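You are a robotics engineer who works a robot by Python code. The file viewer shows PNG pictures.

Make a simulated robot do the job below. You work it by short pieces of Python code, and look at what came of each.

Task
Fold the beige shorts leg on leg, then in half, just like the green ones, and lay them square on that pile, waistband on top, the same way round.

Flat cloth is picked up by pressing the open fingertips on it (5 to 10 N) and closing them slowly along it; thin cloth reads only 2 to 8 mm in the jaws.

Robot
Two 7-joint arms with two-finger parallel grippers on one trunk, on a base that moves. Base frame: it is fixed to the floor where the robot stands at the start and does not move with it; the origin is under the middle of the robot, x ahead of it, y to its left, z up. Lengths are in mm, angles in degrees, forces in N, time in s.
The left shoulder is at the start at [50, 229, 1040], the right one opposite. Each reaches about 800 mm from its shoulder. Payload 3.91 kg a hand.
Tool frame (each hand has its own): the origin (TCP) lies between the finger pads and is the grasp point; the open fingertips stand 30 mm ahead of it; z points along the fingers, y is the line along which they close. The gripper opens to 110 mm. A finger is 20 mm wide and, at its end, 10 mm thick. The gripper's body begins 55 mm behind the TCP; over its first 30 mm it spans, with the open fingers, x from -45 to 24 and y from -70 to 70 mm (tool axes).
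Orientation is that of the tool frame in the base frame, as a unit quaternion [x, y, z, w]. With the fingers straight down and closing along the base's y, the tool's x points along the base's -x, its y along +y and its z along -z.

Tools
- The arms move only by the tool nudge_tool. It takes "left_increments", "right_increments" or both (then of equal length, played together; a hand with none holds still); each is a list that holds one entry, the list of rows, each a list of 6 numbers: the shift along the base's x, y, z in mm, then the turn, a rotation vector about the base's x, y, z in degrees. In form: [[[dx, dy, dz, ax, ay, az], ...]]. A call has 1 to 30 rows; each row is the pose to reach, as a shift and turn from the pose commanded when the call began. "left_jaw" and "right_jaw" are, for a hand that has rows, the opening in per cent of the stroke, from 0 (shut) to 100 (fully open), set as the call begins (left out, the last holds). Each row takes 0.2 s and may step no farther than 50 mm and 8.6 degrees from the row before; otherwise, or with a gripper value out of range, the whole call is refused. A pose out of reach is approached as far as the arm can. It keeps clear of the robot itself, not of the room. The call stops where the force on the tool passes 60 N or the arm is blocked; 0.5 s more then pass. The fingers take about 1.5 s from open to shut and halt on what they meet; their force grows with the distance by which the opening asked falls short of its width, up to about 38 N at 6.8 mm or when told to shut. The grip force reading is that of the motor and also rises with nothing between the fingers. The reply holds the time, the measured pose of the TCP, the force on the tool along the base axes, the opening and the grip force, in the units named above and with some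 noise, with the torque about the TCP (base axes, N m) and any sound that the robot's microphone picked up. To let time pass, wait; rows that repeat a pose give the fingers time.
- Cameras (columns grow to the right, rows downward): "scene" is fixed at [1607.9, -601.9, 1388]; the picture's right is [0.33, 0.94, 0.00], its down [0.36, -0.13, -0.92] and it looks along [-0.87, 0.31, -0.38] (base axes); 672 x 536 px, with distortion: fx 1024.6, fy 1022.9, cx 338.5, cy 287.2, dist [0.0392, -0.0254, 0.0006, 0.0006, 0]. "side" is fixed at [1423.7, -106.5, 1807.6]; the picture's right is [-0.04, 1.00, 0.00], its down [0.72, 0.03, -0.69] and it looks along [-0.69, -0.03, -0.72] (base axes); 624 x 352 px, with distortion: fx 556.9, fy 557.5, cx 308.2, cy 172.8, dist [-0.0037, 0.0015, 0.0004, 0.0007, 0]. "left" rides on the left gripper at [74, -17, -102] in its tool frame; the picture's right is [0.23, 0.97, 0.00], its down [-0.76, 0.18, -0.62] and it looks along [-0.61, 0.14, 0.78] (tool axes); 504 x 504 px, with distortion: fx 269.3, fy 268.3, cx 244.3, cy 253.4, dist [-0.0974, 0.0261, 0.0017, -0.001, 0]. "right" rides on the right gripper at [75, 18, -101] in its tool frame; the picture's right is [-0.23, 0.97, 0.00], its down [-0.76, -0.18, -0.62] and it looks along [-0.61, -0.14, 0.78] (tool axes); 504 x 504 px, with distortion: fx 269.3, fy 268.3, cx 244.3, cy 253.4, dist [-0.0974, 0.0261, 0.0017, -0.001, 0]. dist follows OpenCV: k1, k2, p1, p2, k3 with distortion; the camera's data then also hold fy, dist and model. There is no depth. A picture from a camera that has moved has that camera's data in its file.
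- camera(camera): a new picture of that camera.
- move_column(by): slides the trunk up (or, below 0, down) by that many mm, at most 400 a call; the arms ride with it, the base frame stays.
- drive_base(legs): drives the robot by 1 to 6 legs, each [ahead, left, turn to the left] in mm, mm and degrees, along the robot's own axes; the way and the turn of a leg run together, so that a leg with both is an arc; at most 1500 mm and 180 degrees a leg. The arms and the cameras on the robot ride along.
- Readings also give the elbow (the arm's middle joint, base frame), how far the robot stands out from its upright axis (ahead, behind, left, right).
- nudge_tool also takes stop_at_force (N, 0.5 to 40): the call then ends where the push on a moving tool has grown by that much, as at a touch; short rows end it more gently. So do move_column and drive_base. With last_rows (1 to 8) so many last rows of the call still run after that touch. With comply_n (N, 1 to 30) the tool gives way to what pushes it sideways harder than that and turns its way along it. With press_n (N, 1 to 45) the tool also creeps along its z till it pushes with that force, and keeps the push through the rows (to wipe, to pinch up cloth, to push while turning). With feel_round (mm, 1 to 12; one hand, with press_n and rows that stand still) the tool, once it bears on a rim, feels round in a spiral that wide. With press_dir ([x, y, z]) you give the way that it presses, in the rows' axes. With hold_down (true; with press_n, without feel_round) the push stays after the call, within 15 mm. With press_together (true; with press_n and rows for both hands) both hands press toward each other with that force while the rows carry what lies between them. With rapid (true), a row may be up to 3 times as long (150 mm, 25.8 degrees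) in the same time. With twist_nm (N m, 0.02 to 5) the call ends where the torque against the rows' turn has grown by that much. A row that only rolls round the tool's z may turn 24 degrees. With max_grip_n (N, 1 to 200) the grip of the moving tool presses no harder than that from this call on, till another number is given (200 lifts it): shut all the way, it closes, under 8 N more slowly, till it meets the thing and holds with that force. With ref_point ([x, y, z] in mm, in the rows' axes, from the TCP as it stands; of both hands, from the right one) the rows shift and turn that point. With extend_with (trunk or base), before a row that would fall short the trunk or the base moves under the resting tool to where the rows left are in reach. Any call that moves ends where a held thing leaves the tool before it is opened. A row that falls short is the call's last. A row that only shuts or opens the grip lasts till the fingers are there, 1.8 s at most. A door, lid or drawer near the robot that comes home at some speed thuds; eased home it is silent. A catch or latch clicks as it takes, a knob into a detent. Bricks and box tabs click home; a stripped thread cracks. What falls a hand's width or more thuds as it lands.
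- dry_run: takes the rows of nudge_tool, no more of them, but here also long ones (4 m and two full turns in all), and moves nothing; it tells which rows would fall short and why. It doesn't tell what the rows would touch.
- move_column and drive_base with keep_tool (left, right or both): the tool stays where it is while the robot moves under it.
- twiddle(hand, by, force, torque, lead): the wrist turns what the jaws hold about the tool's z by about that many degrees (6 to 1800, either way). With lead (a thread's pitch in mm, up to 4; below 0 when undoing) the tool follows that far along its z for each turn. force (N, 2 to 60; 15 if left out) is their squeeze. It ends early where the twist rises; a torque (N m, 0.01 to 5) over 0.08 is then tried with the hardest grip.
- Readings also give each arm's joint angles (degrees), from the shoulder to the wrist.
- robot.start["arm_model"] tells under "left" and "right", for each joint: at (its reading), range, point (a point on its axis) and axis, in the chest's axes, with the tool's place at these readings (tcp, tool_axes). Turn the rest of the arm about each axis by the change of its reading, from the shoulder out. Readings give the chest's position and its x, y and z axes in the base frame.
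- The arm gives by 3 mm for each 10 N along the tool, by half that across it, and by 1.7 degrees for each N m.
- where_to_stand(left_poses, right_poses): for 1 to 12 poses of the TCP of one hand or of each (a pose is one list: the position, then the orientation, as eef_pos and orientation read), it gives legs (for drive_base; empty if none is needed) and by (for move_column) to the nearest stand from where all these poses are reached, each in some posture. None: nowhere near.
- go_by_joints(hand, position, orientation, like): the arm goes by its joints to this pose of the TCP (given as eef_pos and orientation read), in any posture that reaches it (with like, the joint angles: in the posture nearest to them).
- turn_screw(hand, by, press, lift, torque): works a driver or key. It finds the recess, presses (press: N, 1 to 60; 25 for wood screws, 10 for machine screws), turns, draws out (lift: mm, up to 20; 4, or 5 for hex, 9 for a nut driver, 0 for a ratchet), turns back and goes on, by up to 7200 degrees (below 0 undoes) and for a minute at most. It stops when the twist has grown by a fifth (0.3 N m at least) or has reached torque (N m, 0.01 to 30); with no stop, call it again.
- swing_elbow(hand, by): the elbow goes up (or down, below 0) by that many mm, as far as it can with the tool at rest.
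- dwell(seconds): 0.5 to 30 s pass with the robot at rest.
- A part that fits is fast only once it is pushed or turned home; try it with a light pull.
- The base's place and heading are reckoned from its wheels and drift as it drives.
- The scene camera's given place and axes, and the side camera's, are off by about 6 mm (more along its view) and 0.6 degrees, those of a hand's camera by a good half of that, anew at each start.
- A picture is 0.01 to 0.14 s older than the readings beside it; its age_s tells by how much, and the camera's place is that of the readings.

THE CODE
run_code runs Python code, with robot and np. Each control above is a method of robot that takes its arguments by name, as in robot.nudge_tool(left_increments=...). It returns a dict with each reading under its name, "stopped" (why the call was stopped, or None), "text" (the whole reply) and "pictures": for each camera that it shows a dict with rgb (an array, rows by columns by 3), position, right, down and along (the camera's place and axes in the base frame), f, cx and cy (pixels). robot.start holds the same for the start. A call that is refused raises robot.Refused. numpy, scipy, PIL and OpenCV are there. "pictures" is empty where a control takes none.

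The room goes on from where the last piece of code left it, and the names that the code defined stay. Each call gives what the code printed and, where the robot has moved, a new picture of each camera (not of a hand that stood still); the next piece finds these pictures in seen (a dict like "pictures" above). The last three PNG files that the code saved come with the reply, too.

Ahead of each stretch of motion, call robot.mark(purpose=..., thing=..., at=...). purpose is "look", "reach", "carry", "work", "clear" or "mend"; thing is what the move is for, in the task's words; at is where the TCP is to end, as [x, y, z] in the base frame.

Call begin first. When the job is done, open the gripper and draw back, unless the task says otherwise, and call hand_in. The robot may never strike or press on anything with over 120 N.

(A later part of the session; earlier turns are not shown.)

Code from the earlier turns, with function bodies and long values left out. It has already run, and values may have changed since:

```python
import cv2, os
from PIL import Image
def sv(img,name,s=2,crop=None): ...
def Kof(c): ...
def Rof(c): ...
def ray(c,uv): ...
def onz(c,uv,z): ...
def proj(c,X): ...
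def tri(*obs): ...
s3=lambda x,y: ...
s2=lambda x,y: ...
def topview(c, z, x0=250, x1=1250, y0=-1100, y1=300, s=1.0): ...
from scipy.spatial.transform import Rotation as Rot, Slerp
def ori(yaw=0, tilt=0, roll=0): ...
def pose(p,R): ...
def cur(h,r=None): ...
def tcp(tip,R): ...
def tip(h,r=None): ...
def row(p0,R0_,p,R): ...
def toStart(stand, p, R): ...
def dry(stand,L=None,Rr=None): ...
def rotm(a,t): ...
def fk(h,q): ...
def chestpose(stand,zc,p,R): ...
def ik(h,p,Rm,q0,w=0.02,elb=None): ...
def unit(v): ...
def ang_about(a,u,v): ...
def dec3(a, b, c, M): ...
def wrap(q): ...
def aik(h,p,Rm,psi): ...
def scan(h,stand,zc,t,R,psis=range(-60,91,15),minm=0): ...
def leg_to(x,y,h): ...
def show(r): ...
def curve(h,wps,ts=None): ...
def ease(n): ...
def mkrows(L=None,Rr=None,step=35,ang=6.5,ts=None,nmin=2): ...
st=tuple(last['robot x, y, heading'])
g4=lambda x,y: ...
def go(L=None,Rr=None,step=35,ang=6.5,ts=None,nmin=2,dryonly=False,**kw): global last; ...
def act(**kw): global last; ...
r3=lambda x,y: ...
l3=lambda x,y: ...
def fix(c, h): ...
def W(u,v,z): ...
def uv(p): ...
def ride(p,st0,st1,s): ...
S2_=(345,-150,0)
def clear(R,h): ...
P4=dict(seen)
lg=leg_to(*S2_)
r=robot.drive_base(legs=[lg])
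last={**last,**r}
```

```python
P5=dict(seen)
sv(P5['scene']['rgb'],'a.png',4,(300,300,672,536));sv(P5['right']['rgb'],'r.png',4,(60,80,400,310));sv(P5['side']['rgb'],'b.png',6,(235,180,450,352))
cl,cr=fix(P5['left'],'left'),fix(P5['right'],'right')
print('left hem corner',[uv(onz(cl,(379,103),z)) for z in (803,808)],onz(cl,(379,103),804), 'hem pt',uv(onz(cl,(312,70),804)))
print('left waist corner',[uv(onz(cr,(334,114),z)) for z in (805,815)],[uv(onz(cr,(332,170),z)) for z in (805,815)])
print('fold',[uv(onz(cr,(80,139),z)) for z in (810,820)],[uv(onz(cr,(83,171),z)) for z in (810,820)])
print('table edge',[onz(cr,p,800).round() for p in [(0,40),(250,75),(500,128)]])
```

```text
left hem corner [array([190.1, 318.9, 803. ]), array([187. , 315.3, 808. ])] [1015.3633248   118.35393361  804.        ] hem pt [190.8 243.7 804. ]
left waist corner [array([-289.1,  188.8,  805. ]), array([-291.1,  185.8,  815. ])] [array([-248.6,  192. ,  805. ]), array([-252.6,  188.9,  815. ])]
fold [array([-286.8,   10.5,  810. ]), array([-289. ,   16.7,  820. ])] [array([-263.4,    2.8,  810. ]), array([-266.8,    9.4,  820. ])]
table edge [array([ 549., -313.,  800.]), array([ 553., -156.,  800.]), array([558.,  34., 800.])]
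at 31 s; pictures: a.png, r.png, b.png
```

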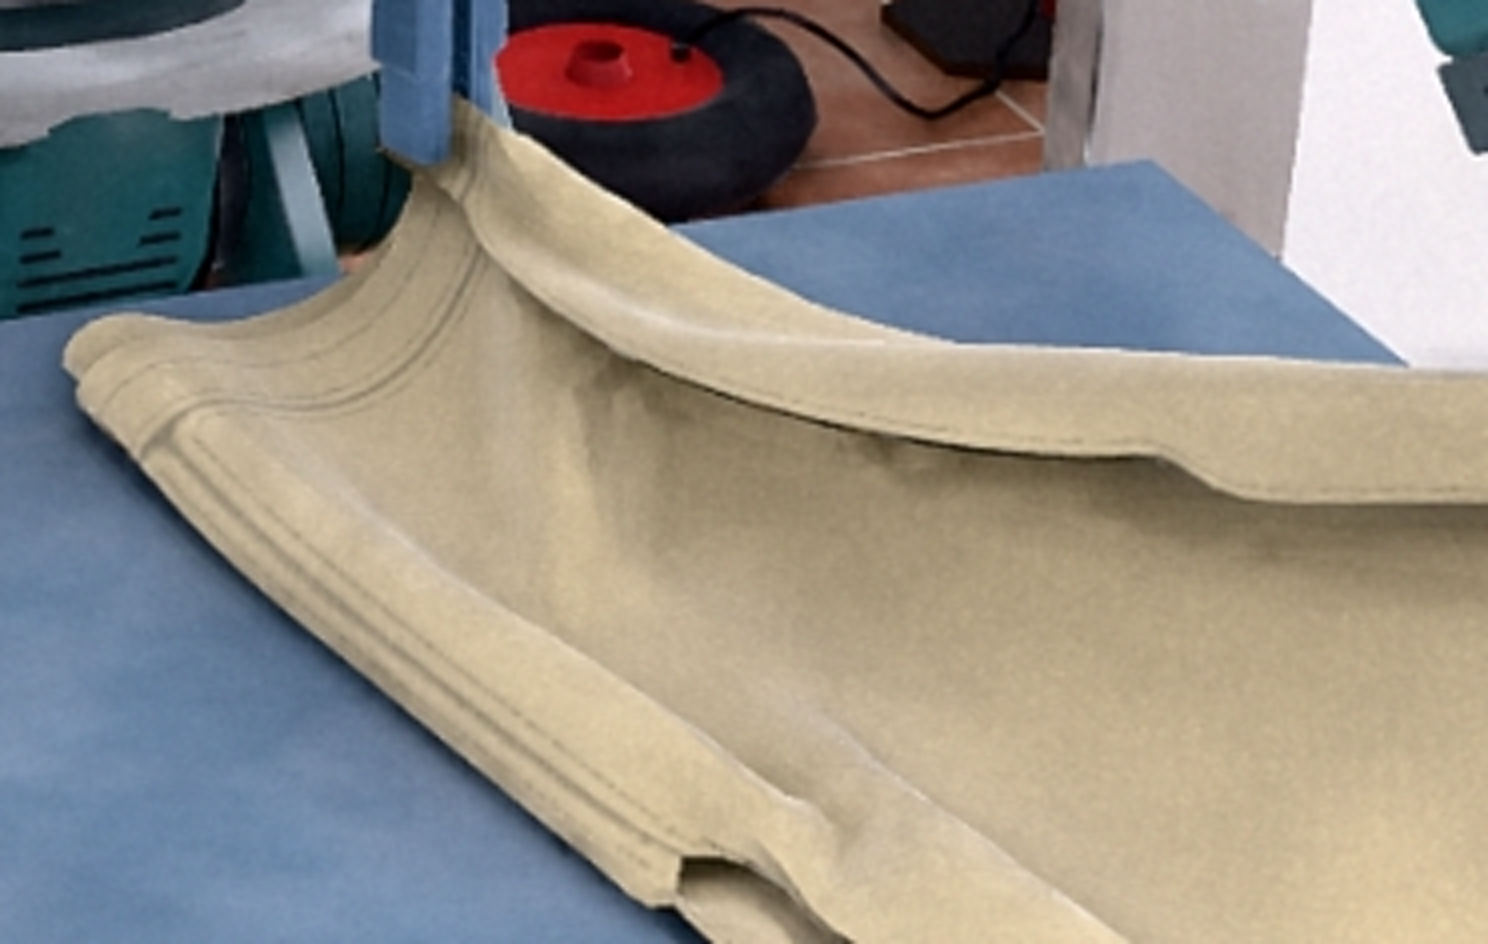

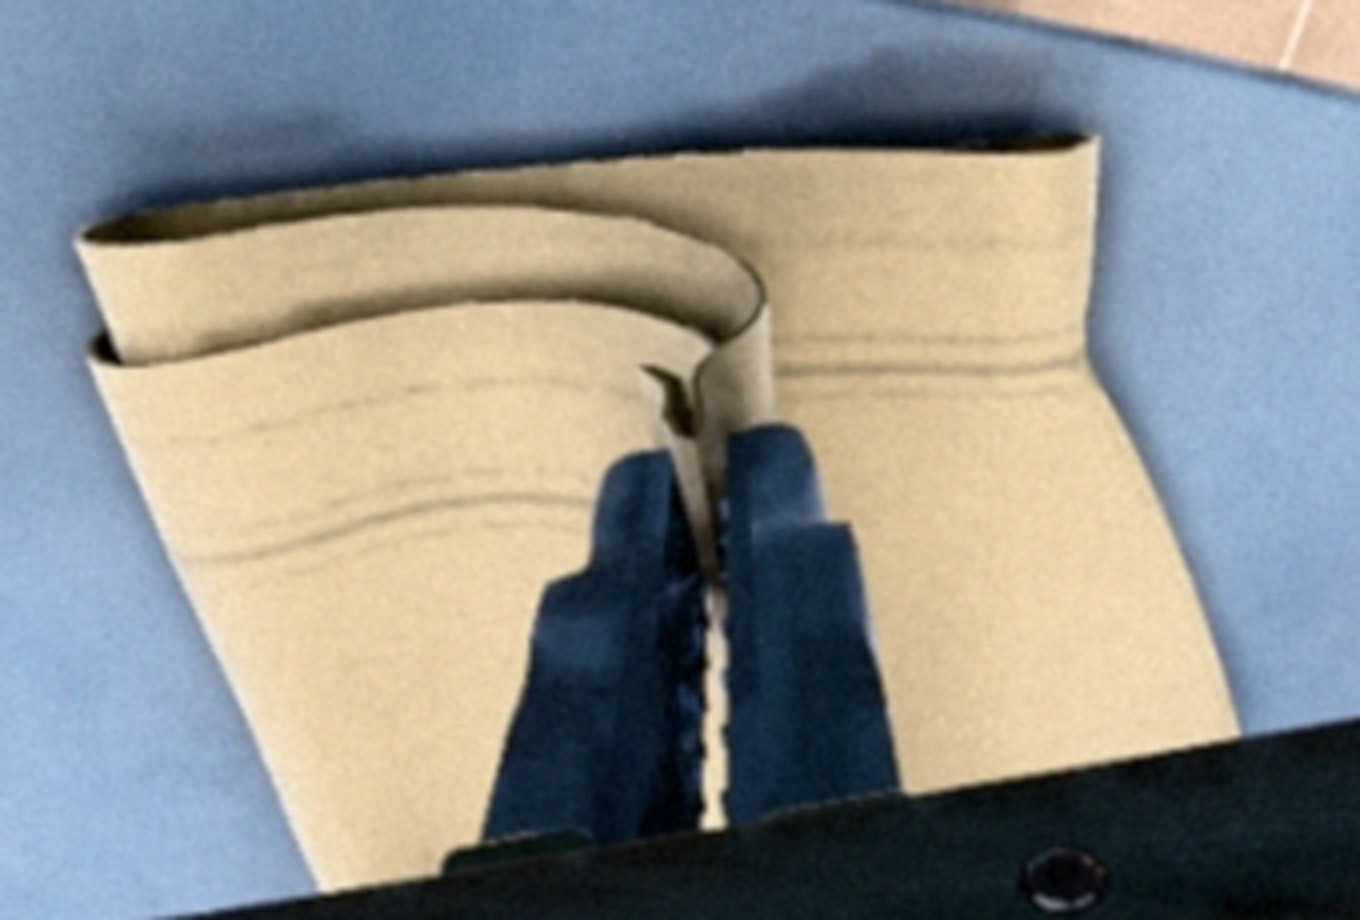

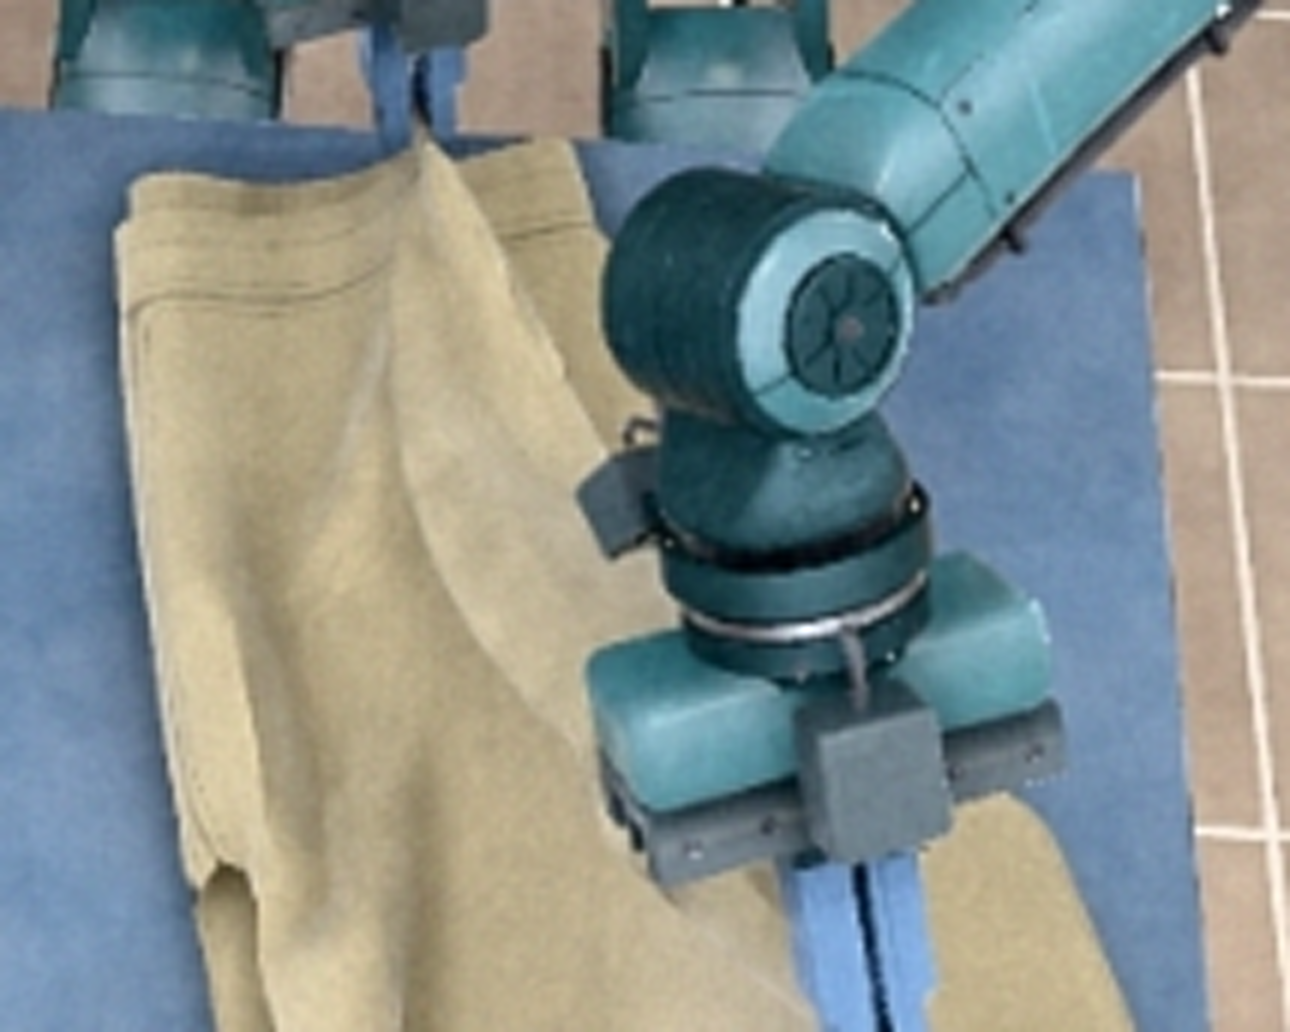

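```python
RL2=ori(24,35,-40);RR2=ori(11,-3,-33)
robot.mark(purpose='work',thing='beige shorts, lay the right leg on the left',at=tcp(W(167,263,829),RL2).tolist())
r=go(L=[(W(170,245,895),ori(22,35,-22)),(W(167,263,829),RL2)],Rr=[(W(-263,132,850),ori(15,-2,-18)),(W(-268,138,827),RR2)],ts=[0,.5,1],step=20,ang=5)
print(uv(tip('left')),uv(tip('right')))
```

```text
stopped: None t 33.8 base [340.1, -150.1, -0.1] chest z 1040.8
  left tip [1003.    61.2  828.7] F [0.4, 0.8, 0.0] gap 2.6 gf 4.3 q [100.4, 46.6, -118.4, 91.8, -126.1, 27.3, -69.1]
  right tip [ 598.3 -141.5  827. ] F [0.5, 0.8, -0.4] gap 5.4 gf 24.8 q [104.7, -14.0, -104.1, 103.7, -69.7, 101.5, -77.2]
   ["left joints allow a turn about the tool's z of: [140.0, -320.0]", "right joints allow a turn about the tool's z of: [130.0, -90.0]", 'stops so far: 1']
[166.9 264.2 828.7] [-267.9  138.6  827. ]
at 34 s; pictures: scene, right, left, side
```

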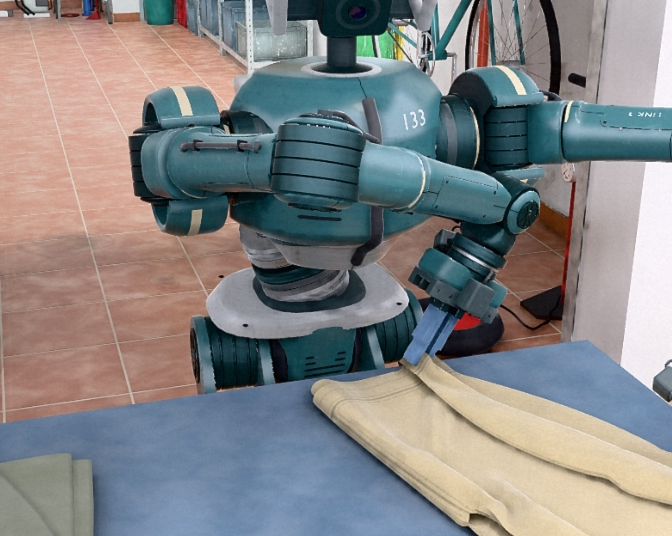

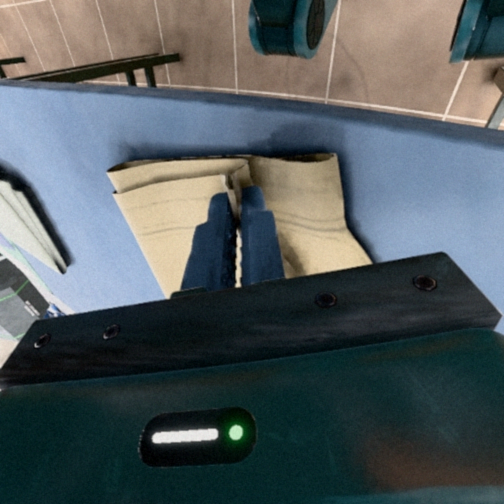

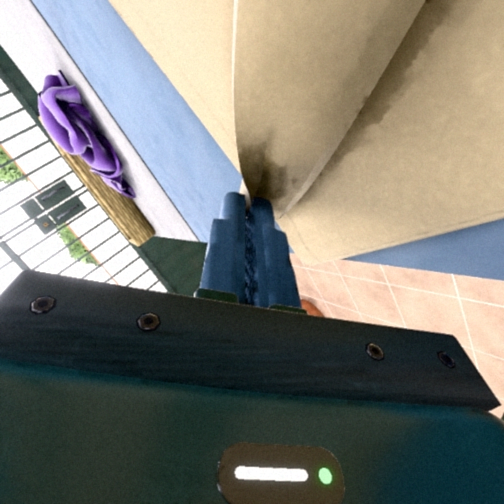

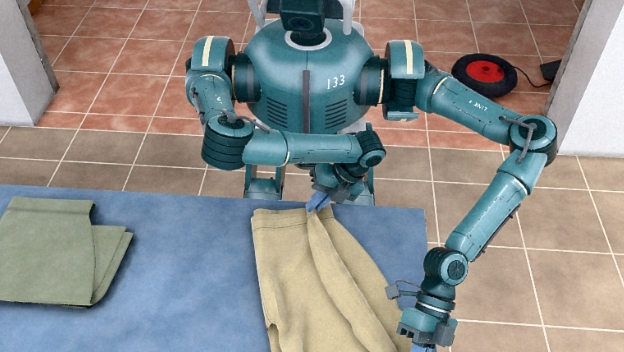

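```python
P6=dict(seen)
sv(P6['scene']['rgb'],'a.png',4,(300,320,672,536));sv(P6['right']['rgb'],'r.png',4,(90,120,400,310))
Image.fromarray(topview(P6['side'],812,520,950,-320,160,2.5)).save('t1.png')
```

```text
at 34 s; pictures: a.png, r.png, t1.png
```

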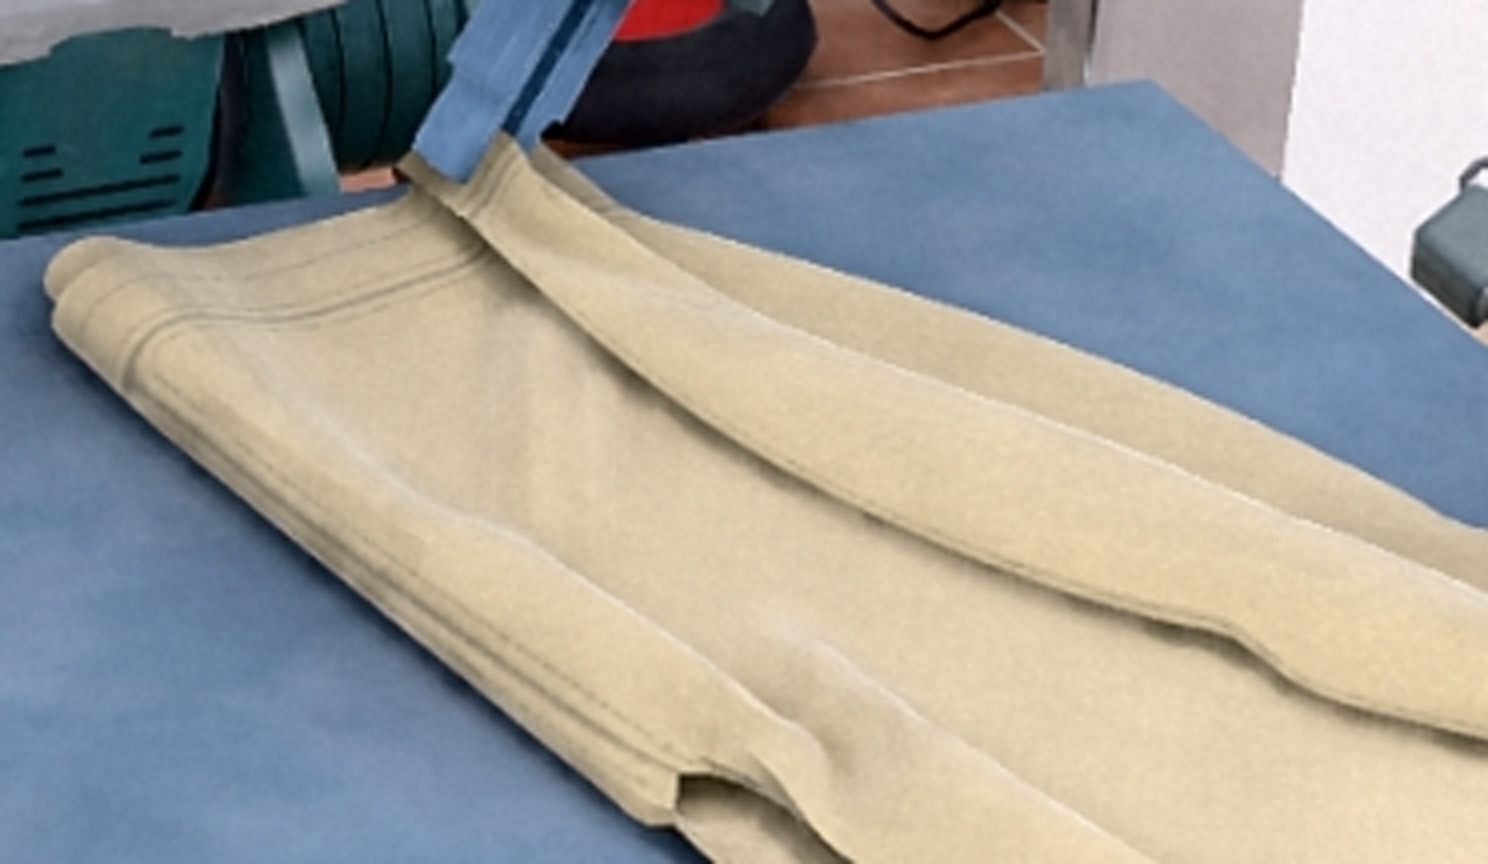

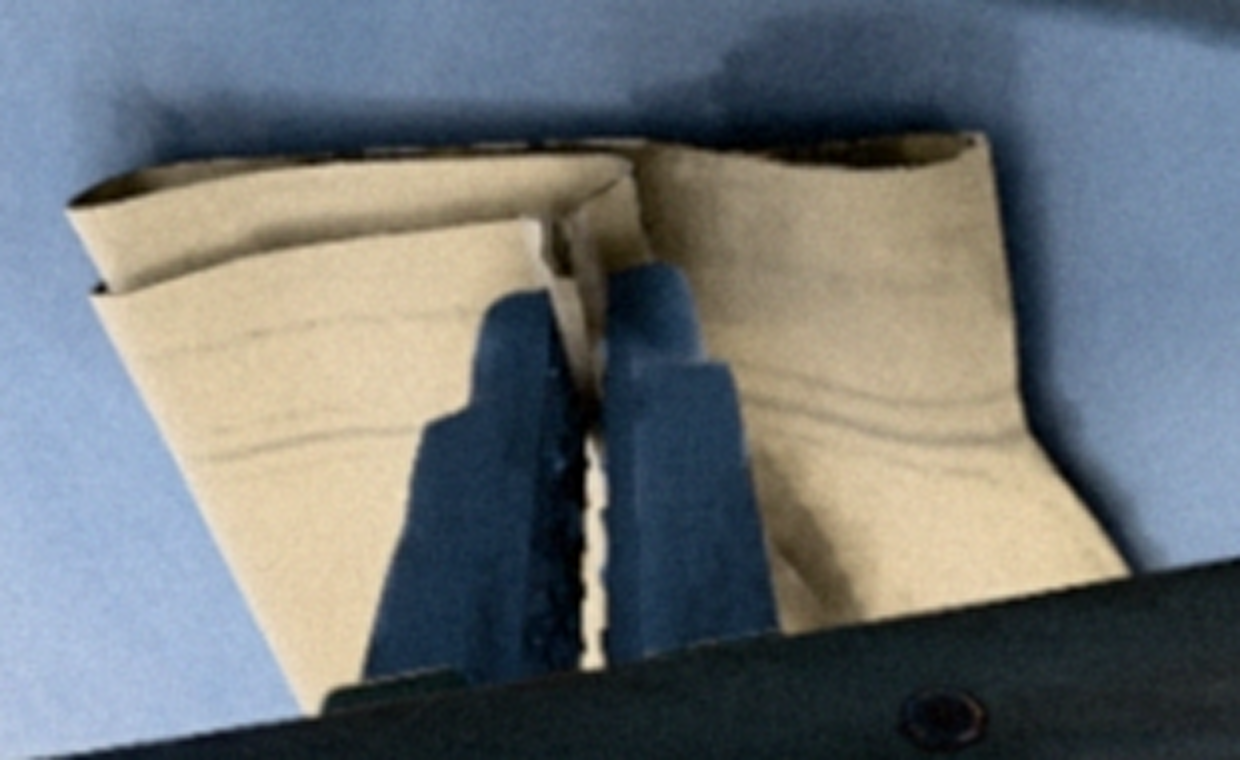

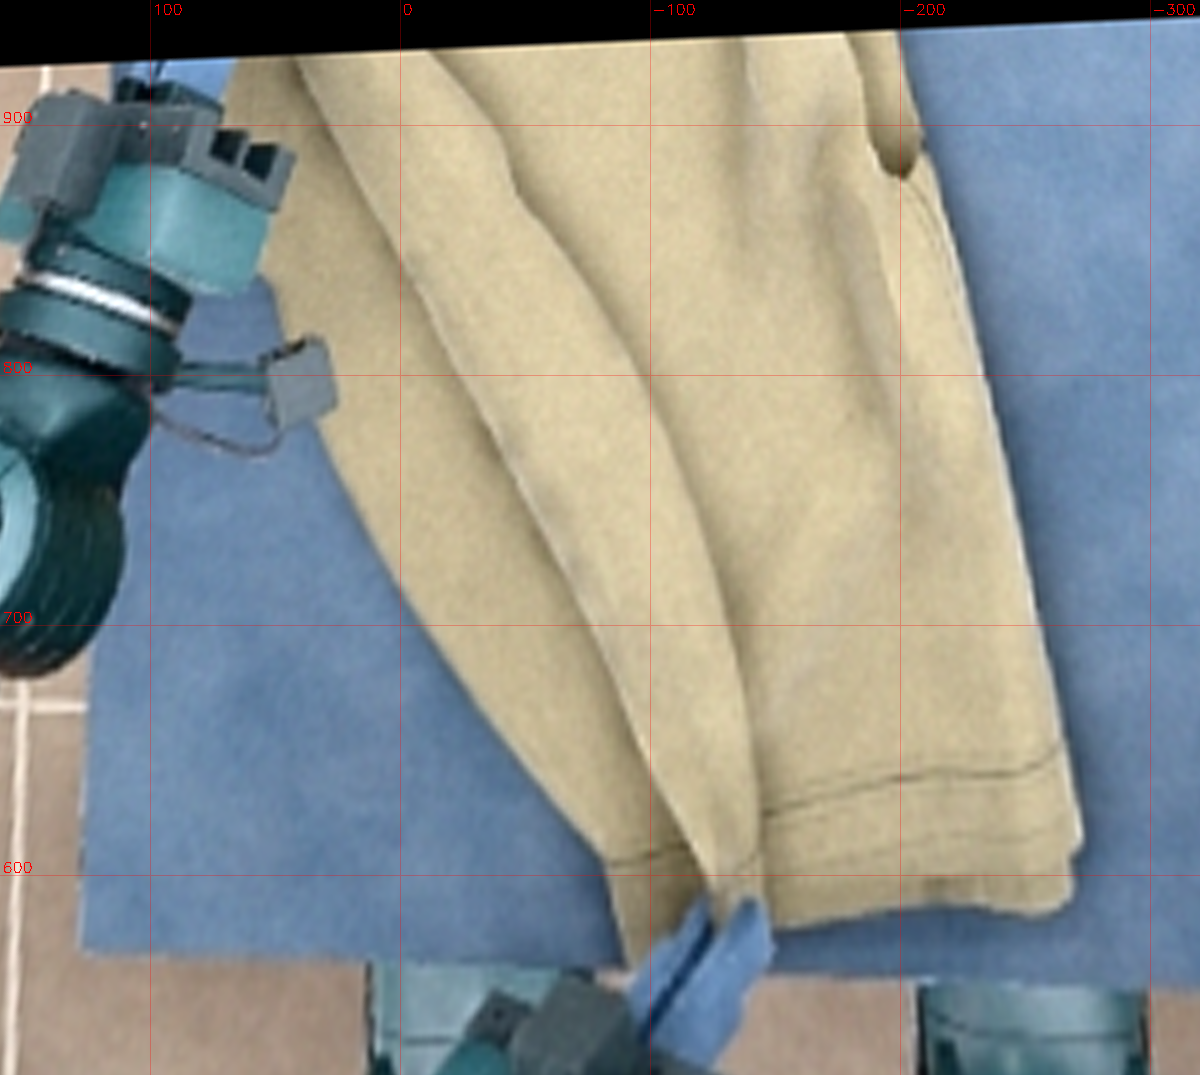

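```python
robot.mark(purpose='clear',thing='beige shorts, let go outward',at=tcp(W(150,345,900),ori(22,30,-5)).tolist())
r=go(L=[(W(167,272,828),ori(24,35,-33)),(W(163,305,823),ori(24,35,-14)),(W(160,335,826),ori(24,35,-8)),(W(140,345,905),ori(20,30,-5))],
     Rr=[(W(-268,146,828),ori(11,-3,-27)),(W(-268,178,827),ori(11,-3,-10)),(W(-267,203,830),ori(11,-3,-3)),(W(-235,195,910),ori(11,0,0))],
     ts=[0,.2,.48,.68,1],step=20,ang=5,left_jaw=20,right_jaw=22)
```

```text
stopped: None t 38.8 base [340.1, -150.1, -0.1] chest z 1039.9
  left tip [961.5 135.1 905.6] F [0.6, 0.9, -0.4] gap 21.8 gf 0.1 q [118.1, 44.6, -121.3, 89.7, -95.9, 61.2, -112.2]
  right tip [620.9 -80.3 910.5] F [0.2, -0.1, -0.7] gap 24.3 gf 0.0 q [106.9, 1.8, -86.1, 108.6, -72.4, 88.9, -83.7]
   ["left joints allow a turn about the tool's z of: [60.0, -280.0]", "right joints allow a turn about the tool's z of: [290.0, -90.0]", 'stops so far: 1']
at 39 s; pictures: scene, right, left, side
```

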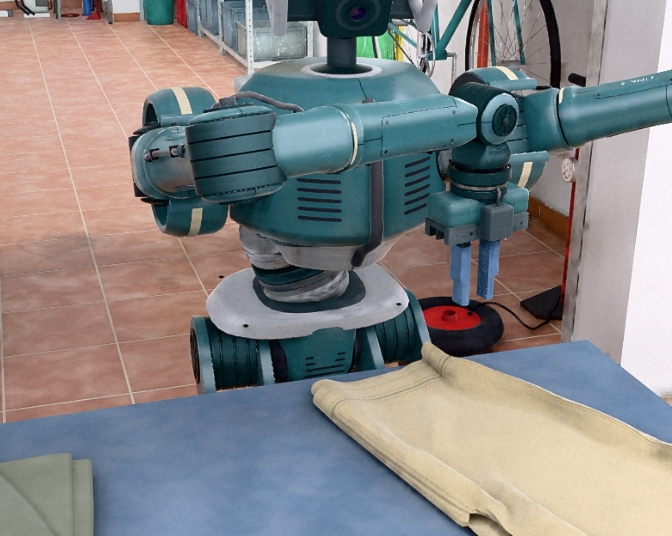

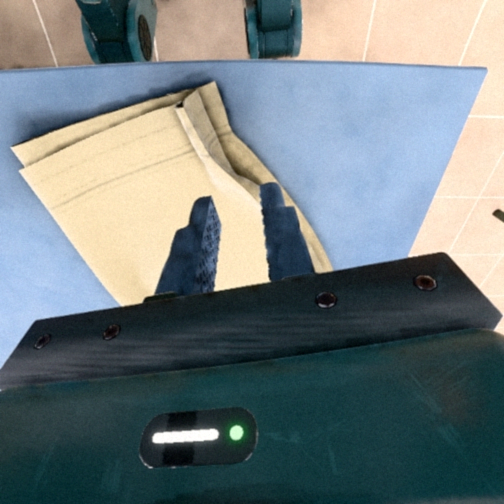

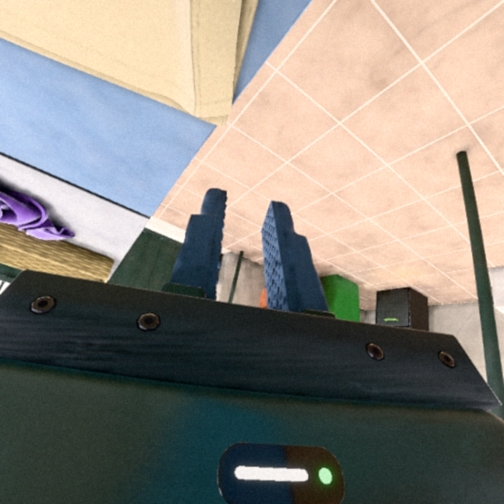

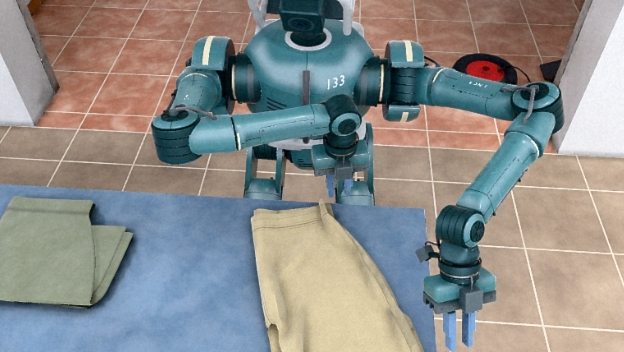

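```python
P7=dict(seen)
sv(P7['scene']['rgb'],'a.png',4,(300,320,672,536));sv(P7['right']['rgb'],'r.png',5,(100,60,350,290))
a=topview(P7['side'],808,520,1120,-320,160,1.8);b=topview(fix(P7['left'],'left'),806,520,1120,-320,160,1.8)
Image.fromarray(np.hstack([a,b])).save('t1.png')
```

```text
at 39 s; pictures: a.png, r.png, t1.png
```

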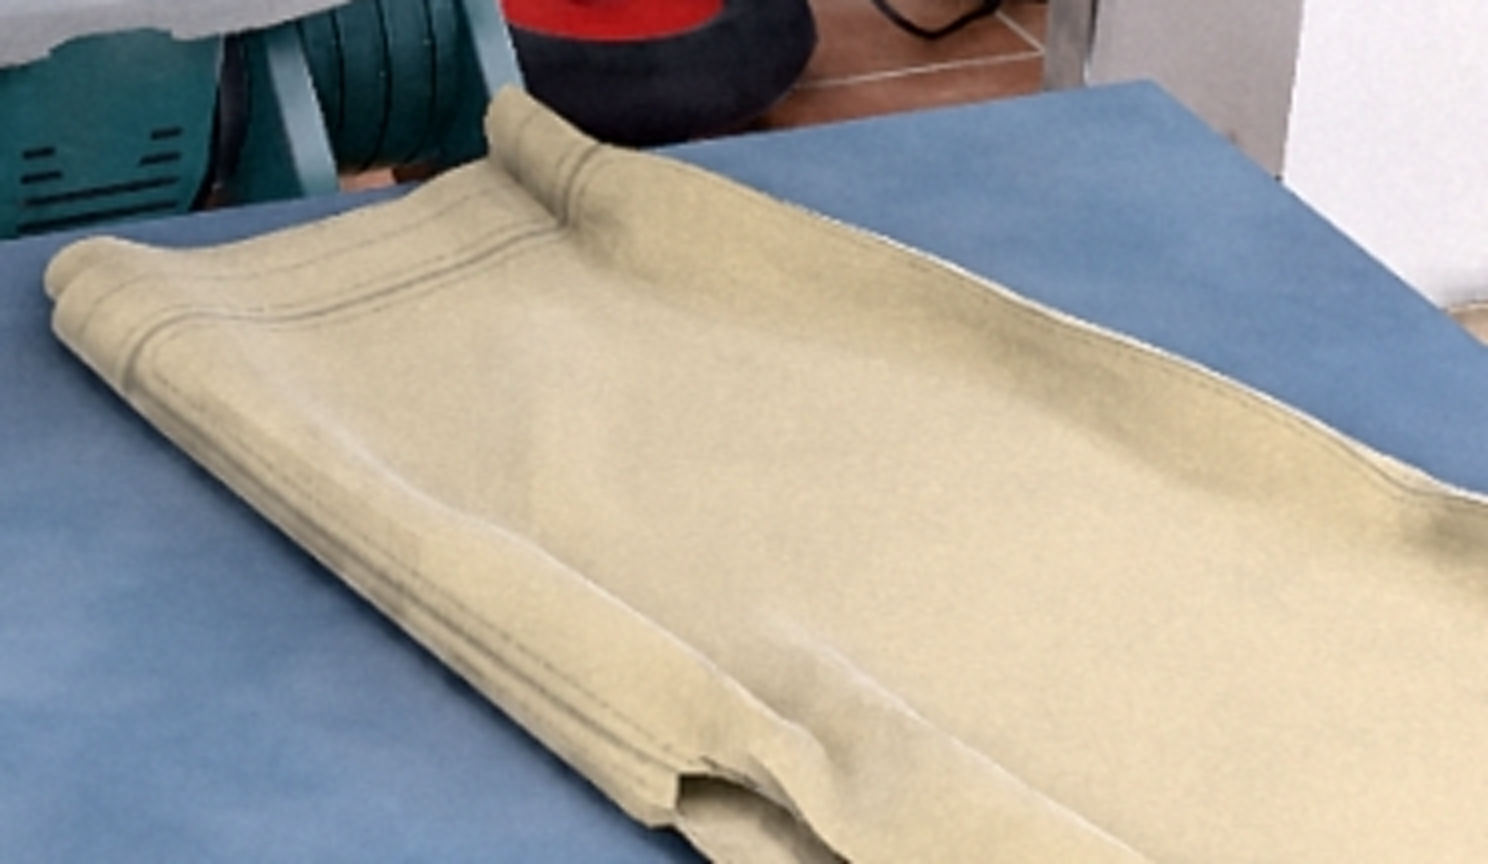

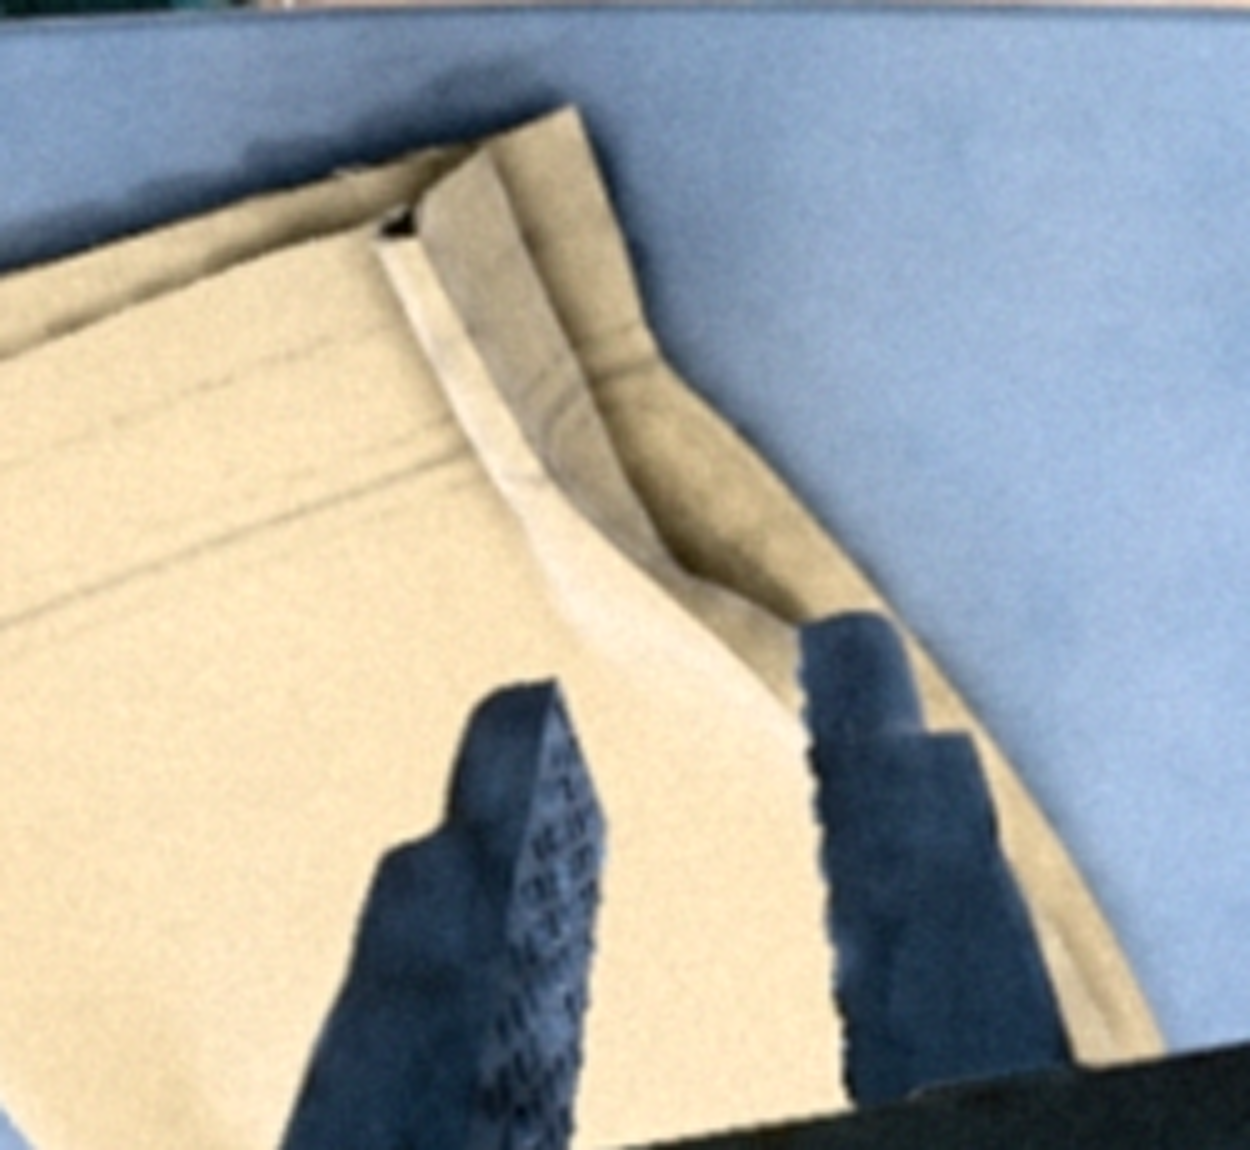

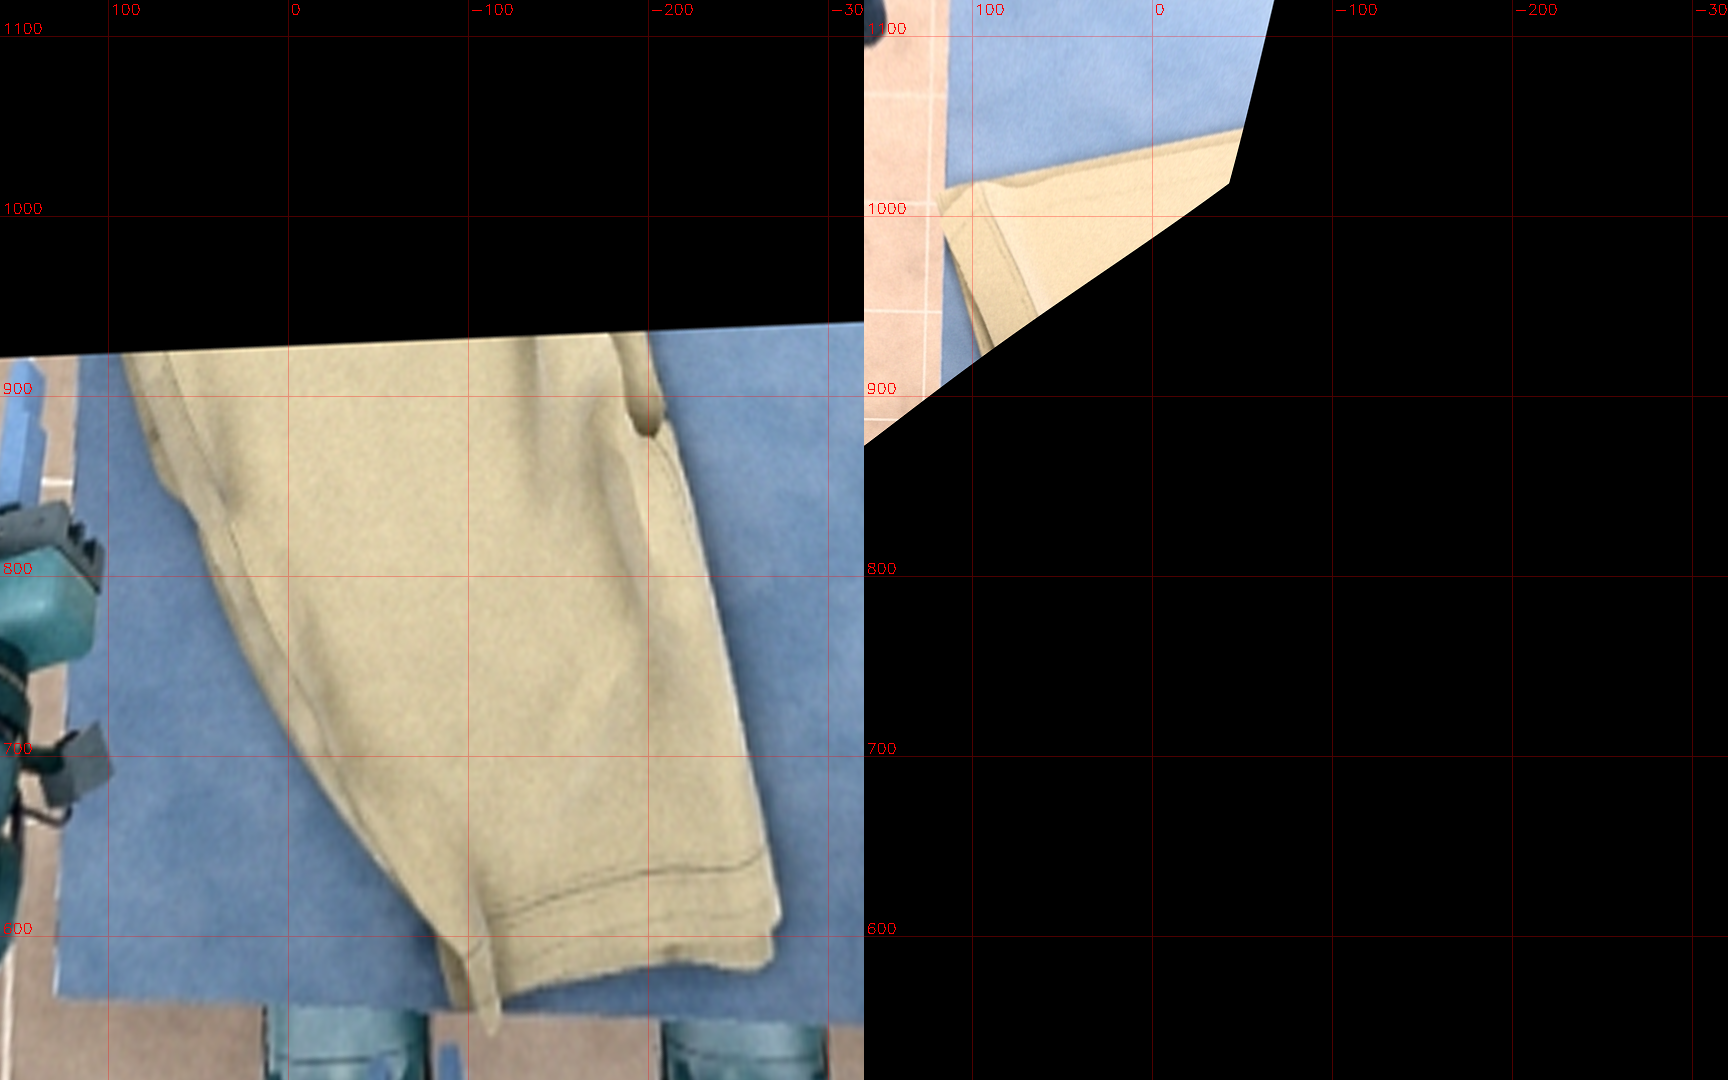

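```python
st=tuple(last['robot x, y, heading']);S3=(360,-680,0)
def oriP(yaw,lean=0,side=0,head=0):
    # fingers close along the heading; lean>0: fingers point away from the robot; side>0: fingers point left
    return Rot.from_euler('z',head,degrees=True)*Rot.from_euler('y',-lean,degrees=True)*Rot.from_euler('x',side,degrees=True)*ori(yaw)
def scan2(h,stand,zc,t,R):
    p,Rm=chestpose(stand,zc,tcp(t,R),R);s=''
    for psi in range(-30,76,15):
        for mg,q,E in aik(h,p,Rm,psi):
            if mg>0 and q[5]>0 and q[1]<90: s+=f' {psi}:{mg:.0f}(J6 {q[5]:.0f},J7 {q[6]:.0f})'
    print('  ',np.round(t),s)
for h,v,y in (('left',235,-611),('right',60,-786)):
  for yaw in (90,-90):
    print(h,yaw)
    scan2(h,st,1040,W(-20,v,806),oriP(yaw,head=10.5))
    scan2(h,st,1160,W(-20,v,926),oriP(yaw,head=10.5))
    scan2(h,S3,1160,[600,y,1095],oriP(yaw))
    scan2(h,S3,1160,[720,y,960],oriP(yaw,-10))
    scan2(h,S3,1160,[825,y,840],oriP(yaw,-25))
    scan2(h,S3,1160,[875,y,850],oriP(yaw,-10))
```

```text
left 90
   [825.  -2. 806.]  -30:4(J6 111,J7 -25) -15:15(J6 100,J7 -22) 0:26(J6 89,J7 -21) 15:37(J6 78,J7 -21) 30:22(J6 67,J7 -24) 45:8(J6 57,J7 -30)
   [825.  -2. 926.]  -30:4(J6 111,J7 -25) -15:15(J6 100,J7 -22) 0:26(J6 89,J7 -21) 15:37(J6 78,J7 -21) 30:22(J6 67,J7 -24) 45:8(J6 57,J7 -30)
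   [ 600 -611 1095]  -15:1(J6 114,J7 27) 0:13(J6 102,J7 20) 15:14(J6 90,J7 13) 30:14(J6 79,J7 4) 45:14(J6 70,J7 -6) 60:7(J6 62,J7 -19)
   [ 720 -611  960]  -15:10(J6 105,J7 -7) 0:22(J6 93,J7 -9) 15:34(J6 81,J7 -12) 30:28(J6 70,J7 -18) 45:16(J6 60,J7 -26) 60:5(J6 52,J7 -37)
   [ 825 -611  840]  -30:4(J6 111,J7 -42) -15:12(J6 103,J7 -41) 0:19(J6 96,J7 -42) 15:27(J6 88,J7 -44) 30:24(J6 82,J7 -48) 45:11(J6 76,J7 -54)
   [ 875 -611  850]  -30:11(J6 104,J7 -43) -15:19(J6 96,J7 -40) 0:27(J6 88,J7 -40) 15:35(J6 80,J7 -41) 30:25(J6 72,J7 -44) 45:11(J6 66,J7 -49)
left -90
   [825.  -2. 806.]  -30:4(J6 111,J7 155) -15:14(J6 100,J7 158) 0:13(J6 89,J7 159) 15:13(J6 78,J7 159) 30:16(J6 67,J7 156) 45:8(J6 57,J7 150)
   [825.  -2. 926.]  -30:4(J6 111,J7 155) -15:14(J6 100,J7 158) 0:13(J6 89,J7 159) 15:13(J6 78,J7 159) 30:16(J6 67,J7 156) 45:8(J6 57,J7 150)
   [ 600 -611 1095]  -15:1(J6 114,J7 -153) 0:12(J6 102,J7 -160) 15:5(J6 90,J7 -167) 60:7(J6 62,J7 161)
   [ 720 -611  960]  0:1(J6 93,J7 171) 15:4(J6 81,J7 168) 30:10(J6 70,J7 162) 45:16(J6 60,J7 154) 60:5(J6 52,J7 143)
   [ 825 -611  840]  -30:4(J6 111,J7 138) -15:12(J6 103,J7 139) 0:19(J6 96,J7 138) 15:27(J6 88,J7 136) 30:24(J6 82,J7 132) 45:11(J6 76,J7 126)
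   [ 875 -611  850]  -30:11(J6 104,J7 137) -15:19(J6 96,J7 140) 0:27(J6 88,J7 140) 15:33(J6 80,J7 139) 30:25(J6 72,J7 136) 45:11(J6 66,J7 131)
right 90
   [ 856. -174.  806.]  -30:8(J6 107,J7 137) -15:17(J6 98,J7 140) 0:26(J6 89,J7 141) 15:32(J6 80,J7 140) 30:29(J6 71,J7 138) 45:16(J6 63,J7 132) 60:4(J6 56,J7 125)
   [ 856. -174.  926.]  -30:8(J6 107,J7 137) -15:17(J6 98,J7 140) 0:26(J6 89,J7 141) 15:32(J6 80,J7 140) 30:29(J6 71,J7 138) 45:16(J6 63,J7 132) 60:4(J6 56,J7 125)
   [ 600 -786 1095]  -15:1(J6 114,J7 -157) 0:7(J6 102,J7 -165) 45:4(J6 70,J7 168) 60:1(J6 62,J7 155)
   [ 720 -786  960]  -15:2(J6 106,J7 170) 0:4(J6 94,J7 168) 15:8(J6 81,J7 164) 30:13(J6 70,J7 159) 45:12(J6 59,J7 151) 60:1(J6 51,J7 139)
   [ 825 -786  840]  -30:2(J6 113,J7 136) -15:11(J6 104,J7 137) 0:19(J6 96,J7 137) 15:26(J6 89,J7 134) 30:24(J6 82,J7 130) 45:10(J6 76,J7 124)
   [ 875 -786  850]  -30:10(J6 105,J7 135) -15:18(J6 97,J7 138) 0:27(J6 88,J7 138) 15:35(J6 80,J7 137) 30:24(J6 72,J7 134) 45:10(J6 65,J7 129)
right -90
   [ 856. -174.  806.]  -30:8(J6 107,J7 -43) -15:17(J6 98,J7 -40) 0:26(J6 89,J7 -39) 15:34(J6 80,J7 -40) 30:29(J6 71,J7 -42) 45:16(J6 63,J7 -48) 60:4(J6 56,J7 -55)
   [ 856. -174.  926.]  -30:8(J6 107,J7 -43) -15:17(J6 98,J7 -40) 0:26(J6 89,J7 -39) 15:34(J6 80,J7 -40) 30:29(J6 71,J7 -42) 45:16(J6 63,J7 -48) 60:4(J6 56,J7 -55)
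   [ 600 -786 1095]  -15:1(J6 114,J7 23) 0:10(J6 102,J7 15) 15:10(J6 90,J7 7) 30:10(J6 79,J7 -2) 45:10(J6 70,J7 -12) 60:1(J6 62,J7 -25)
   [ 720 -786  960]  -15:9(J6 106,J7 -10) 0:21(J6 94,J7 -12) 15:31(J6 81,J7 -16) 30:25(J6 70,J7 -21) 45:12(J6 59,J7 -29) 60:1(J6 51,J7 -41)
   [ 825 -786  840]  -30:2(J6 113,J7 -44) -15:11(J6 104,J7 -43) 0:19(J6 96,J7 -43) 15:26(J6 89,J7 -46) 30:24(J6 81,J7 -50) 45:10(J6 76,J7 -56)
   [ 875 -786  850]  -30:10(J6 105,J7 -45) -15:18(J6 97,J7 -42) 0:27(J6 88,J7 -42) 15:35(J6 80,J7 -43) 30:24(J6 72,J7 -46) 45:10(J6 65,J7 -51)
at 39 s; pictures: none, as the robot has not moved
```

```python
cr=fix(P7['right'],'right')
print('waist edge',[uv(onz(cr,p,z)) for p,z in [((214,81),815),((120,108),808),((11,148),820),((19,169),820),((130,122),812)]])
RL3=oriP(90,0,-16,10.5);RR3=oriP(-90,0,16,10.5)
U0=-20;VO=248;VI=64
Lw=[(W(40,290,900),oriP(58,15,-12,10.5)),(W(U0,VO,848),RL3)]
Rw=[(W(-110,95,900),oriP(-50,0,8,10.5)),(W(U0,VI,848),RR3)]
print(robot.dry_run(**mkrows(Lw+[(W(U0,VO,806),RL3)],Rw+[(W(U0,VI,806),RR3)],ang=8))['text'])
robot.mark(purpose='reach',thing='beige shorts, halfway line',at=tcp(W(U0,VO,810),RL3).tolist())
r=go(L=Lw,Rr=Rw,ts=[0,.58,1],step=40,ang=8,left_jaw=58,right_jaw=58)
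```

```text
waist edge [array([-291. ,  187.2,  815. ]), array([-290.7,  107.2,  808. ]), array([-287.9,    4.9,  820. ]), array([-270.2,   -1.4,  820. ]), array([-279. ,  112.1,  812. ])]
every row is in reach
stopped: None t 42.4 base [340.1, -150.1, -0.1] chest z 1039.7
  left tip [822.2  11.  847.7] F [-0.2, 0.2, 0.1] gap 64.3 gf 0.0 q [113.9, 45.4, -118.3, 101.5, -66.5, 62.8, -32.1]
  right tip [ 855.5 -169.7  847. ] F [0.3, -0.1, -0.5] gap 63.4 gf 0.1 q [95.6, 20.7, -94.9, 79.2, -73.7, 76.4, -43.9]
   ["left joints allow a turn about the tool's z of: [140.0, -220.0]", "right joints allow a turn about the tool's z of: [240.0, -130.0]", 'stops so far: 1']
at 42 s; pictures: scene, right, left, side
```

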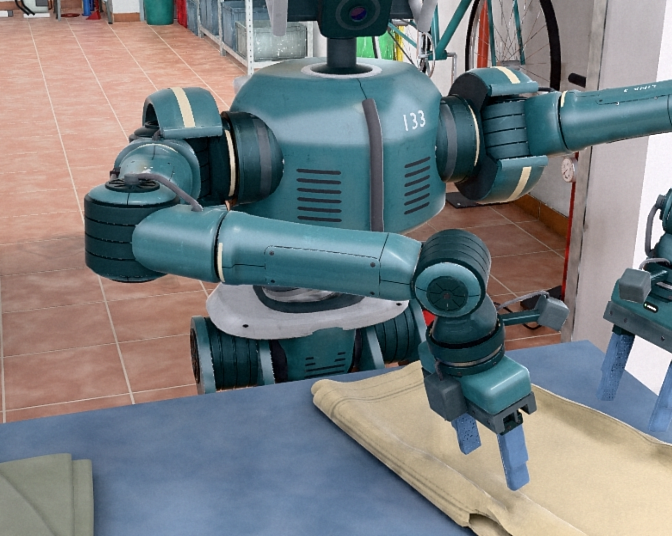

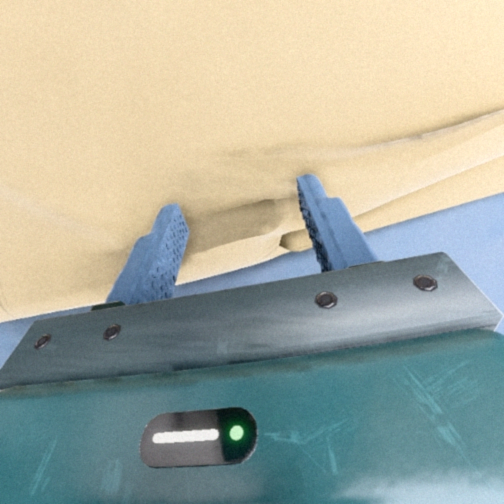

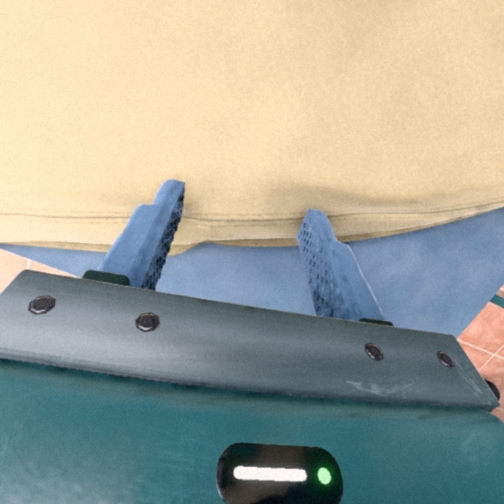

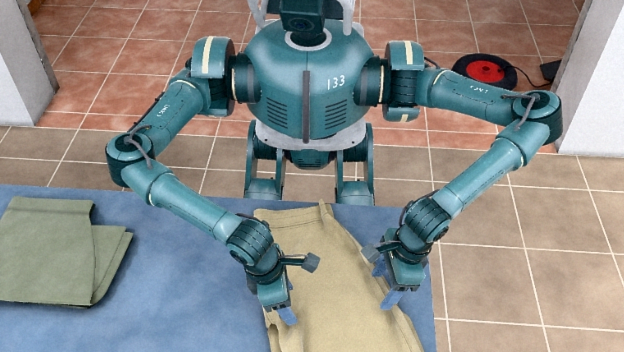

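```python
P8=dict(seen)
ims=[]
for h,v,R in (('left',VO,RL3),('right',VI,RR3)):
    c=fix(P8[h],h);im=cv2.resize(c['rgb'][60:330,60:460],None,fx=3,fy=3,interpolation=cv2.INTER_CUBIC).copy()
    t=W(U0,v,808)
    for sy in (-1,1):
        q=[t+R.apply([x,sy*y,0]) for x,y in ((10,33),(10,43),(-10,43),(-10,33))]
        q=[[a[0],a[1],805] for a in q]
        pp=((proj(c,q)-[60,60]+.5)*3).astype(np.int32);cv2.polylines(im,[pp],True,(255,0,0),1)
    Image.fromarray(im).save(h+'.png')
cl=fix(P8['left'],'left');cr=fix(P8['right'],'right')
print([uv(onz(cl,p,z)) for p,z in [((250,227),815),((250,246),803),((370,240),803),((130,256),803)]])
print([uv(onz(cr,p,z)) for p,z in [((281,240),812),((200,278),812),((430,137),812),((430,186),803)]])
```

```text
[array([-29.4, 265.8, 815. ]), array([-34.7, 283.7, 803. ]), array([-126.2,  260. ,  803. ]), array([ 51.6, 308.9, 803. ])]
[array([-1.00e-01,  2.52e+01,  8.12e+02]), array([-66.3,   6.4, 812. ]), array([104.1,  75.5, 812. ]), array([109.7,  41.6, 803. ])]
at 42 s; pictures: left.png, right.png
```

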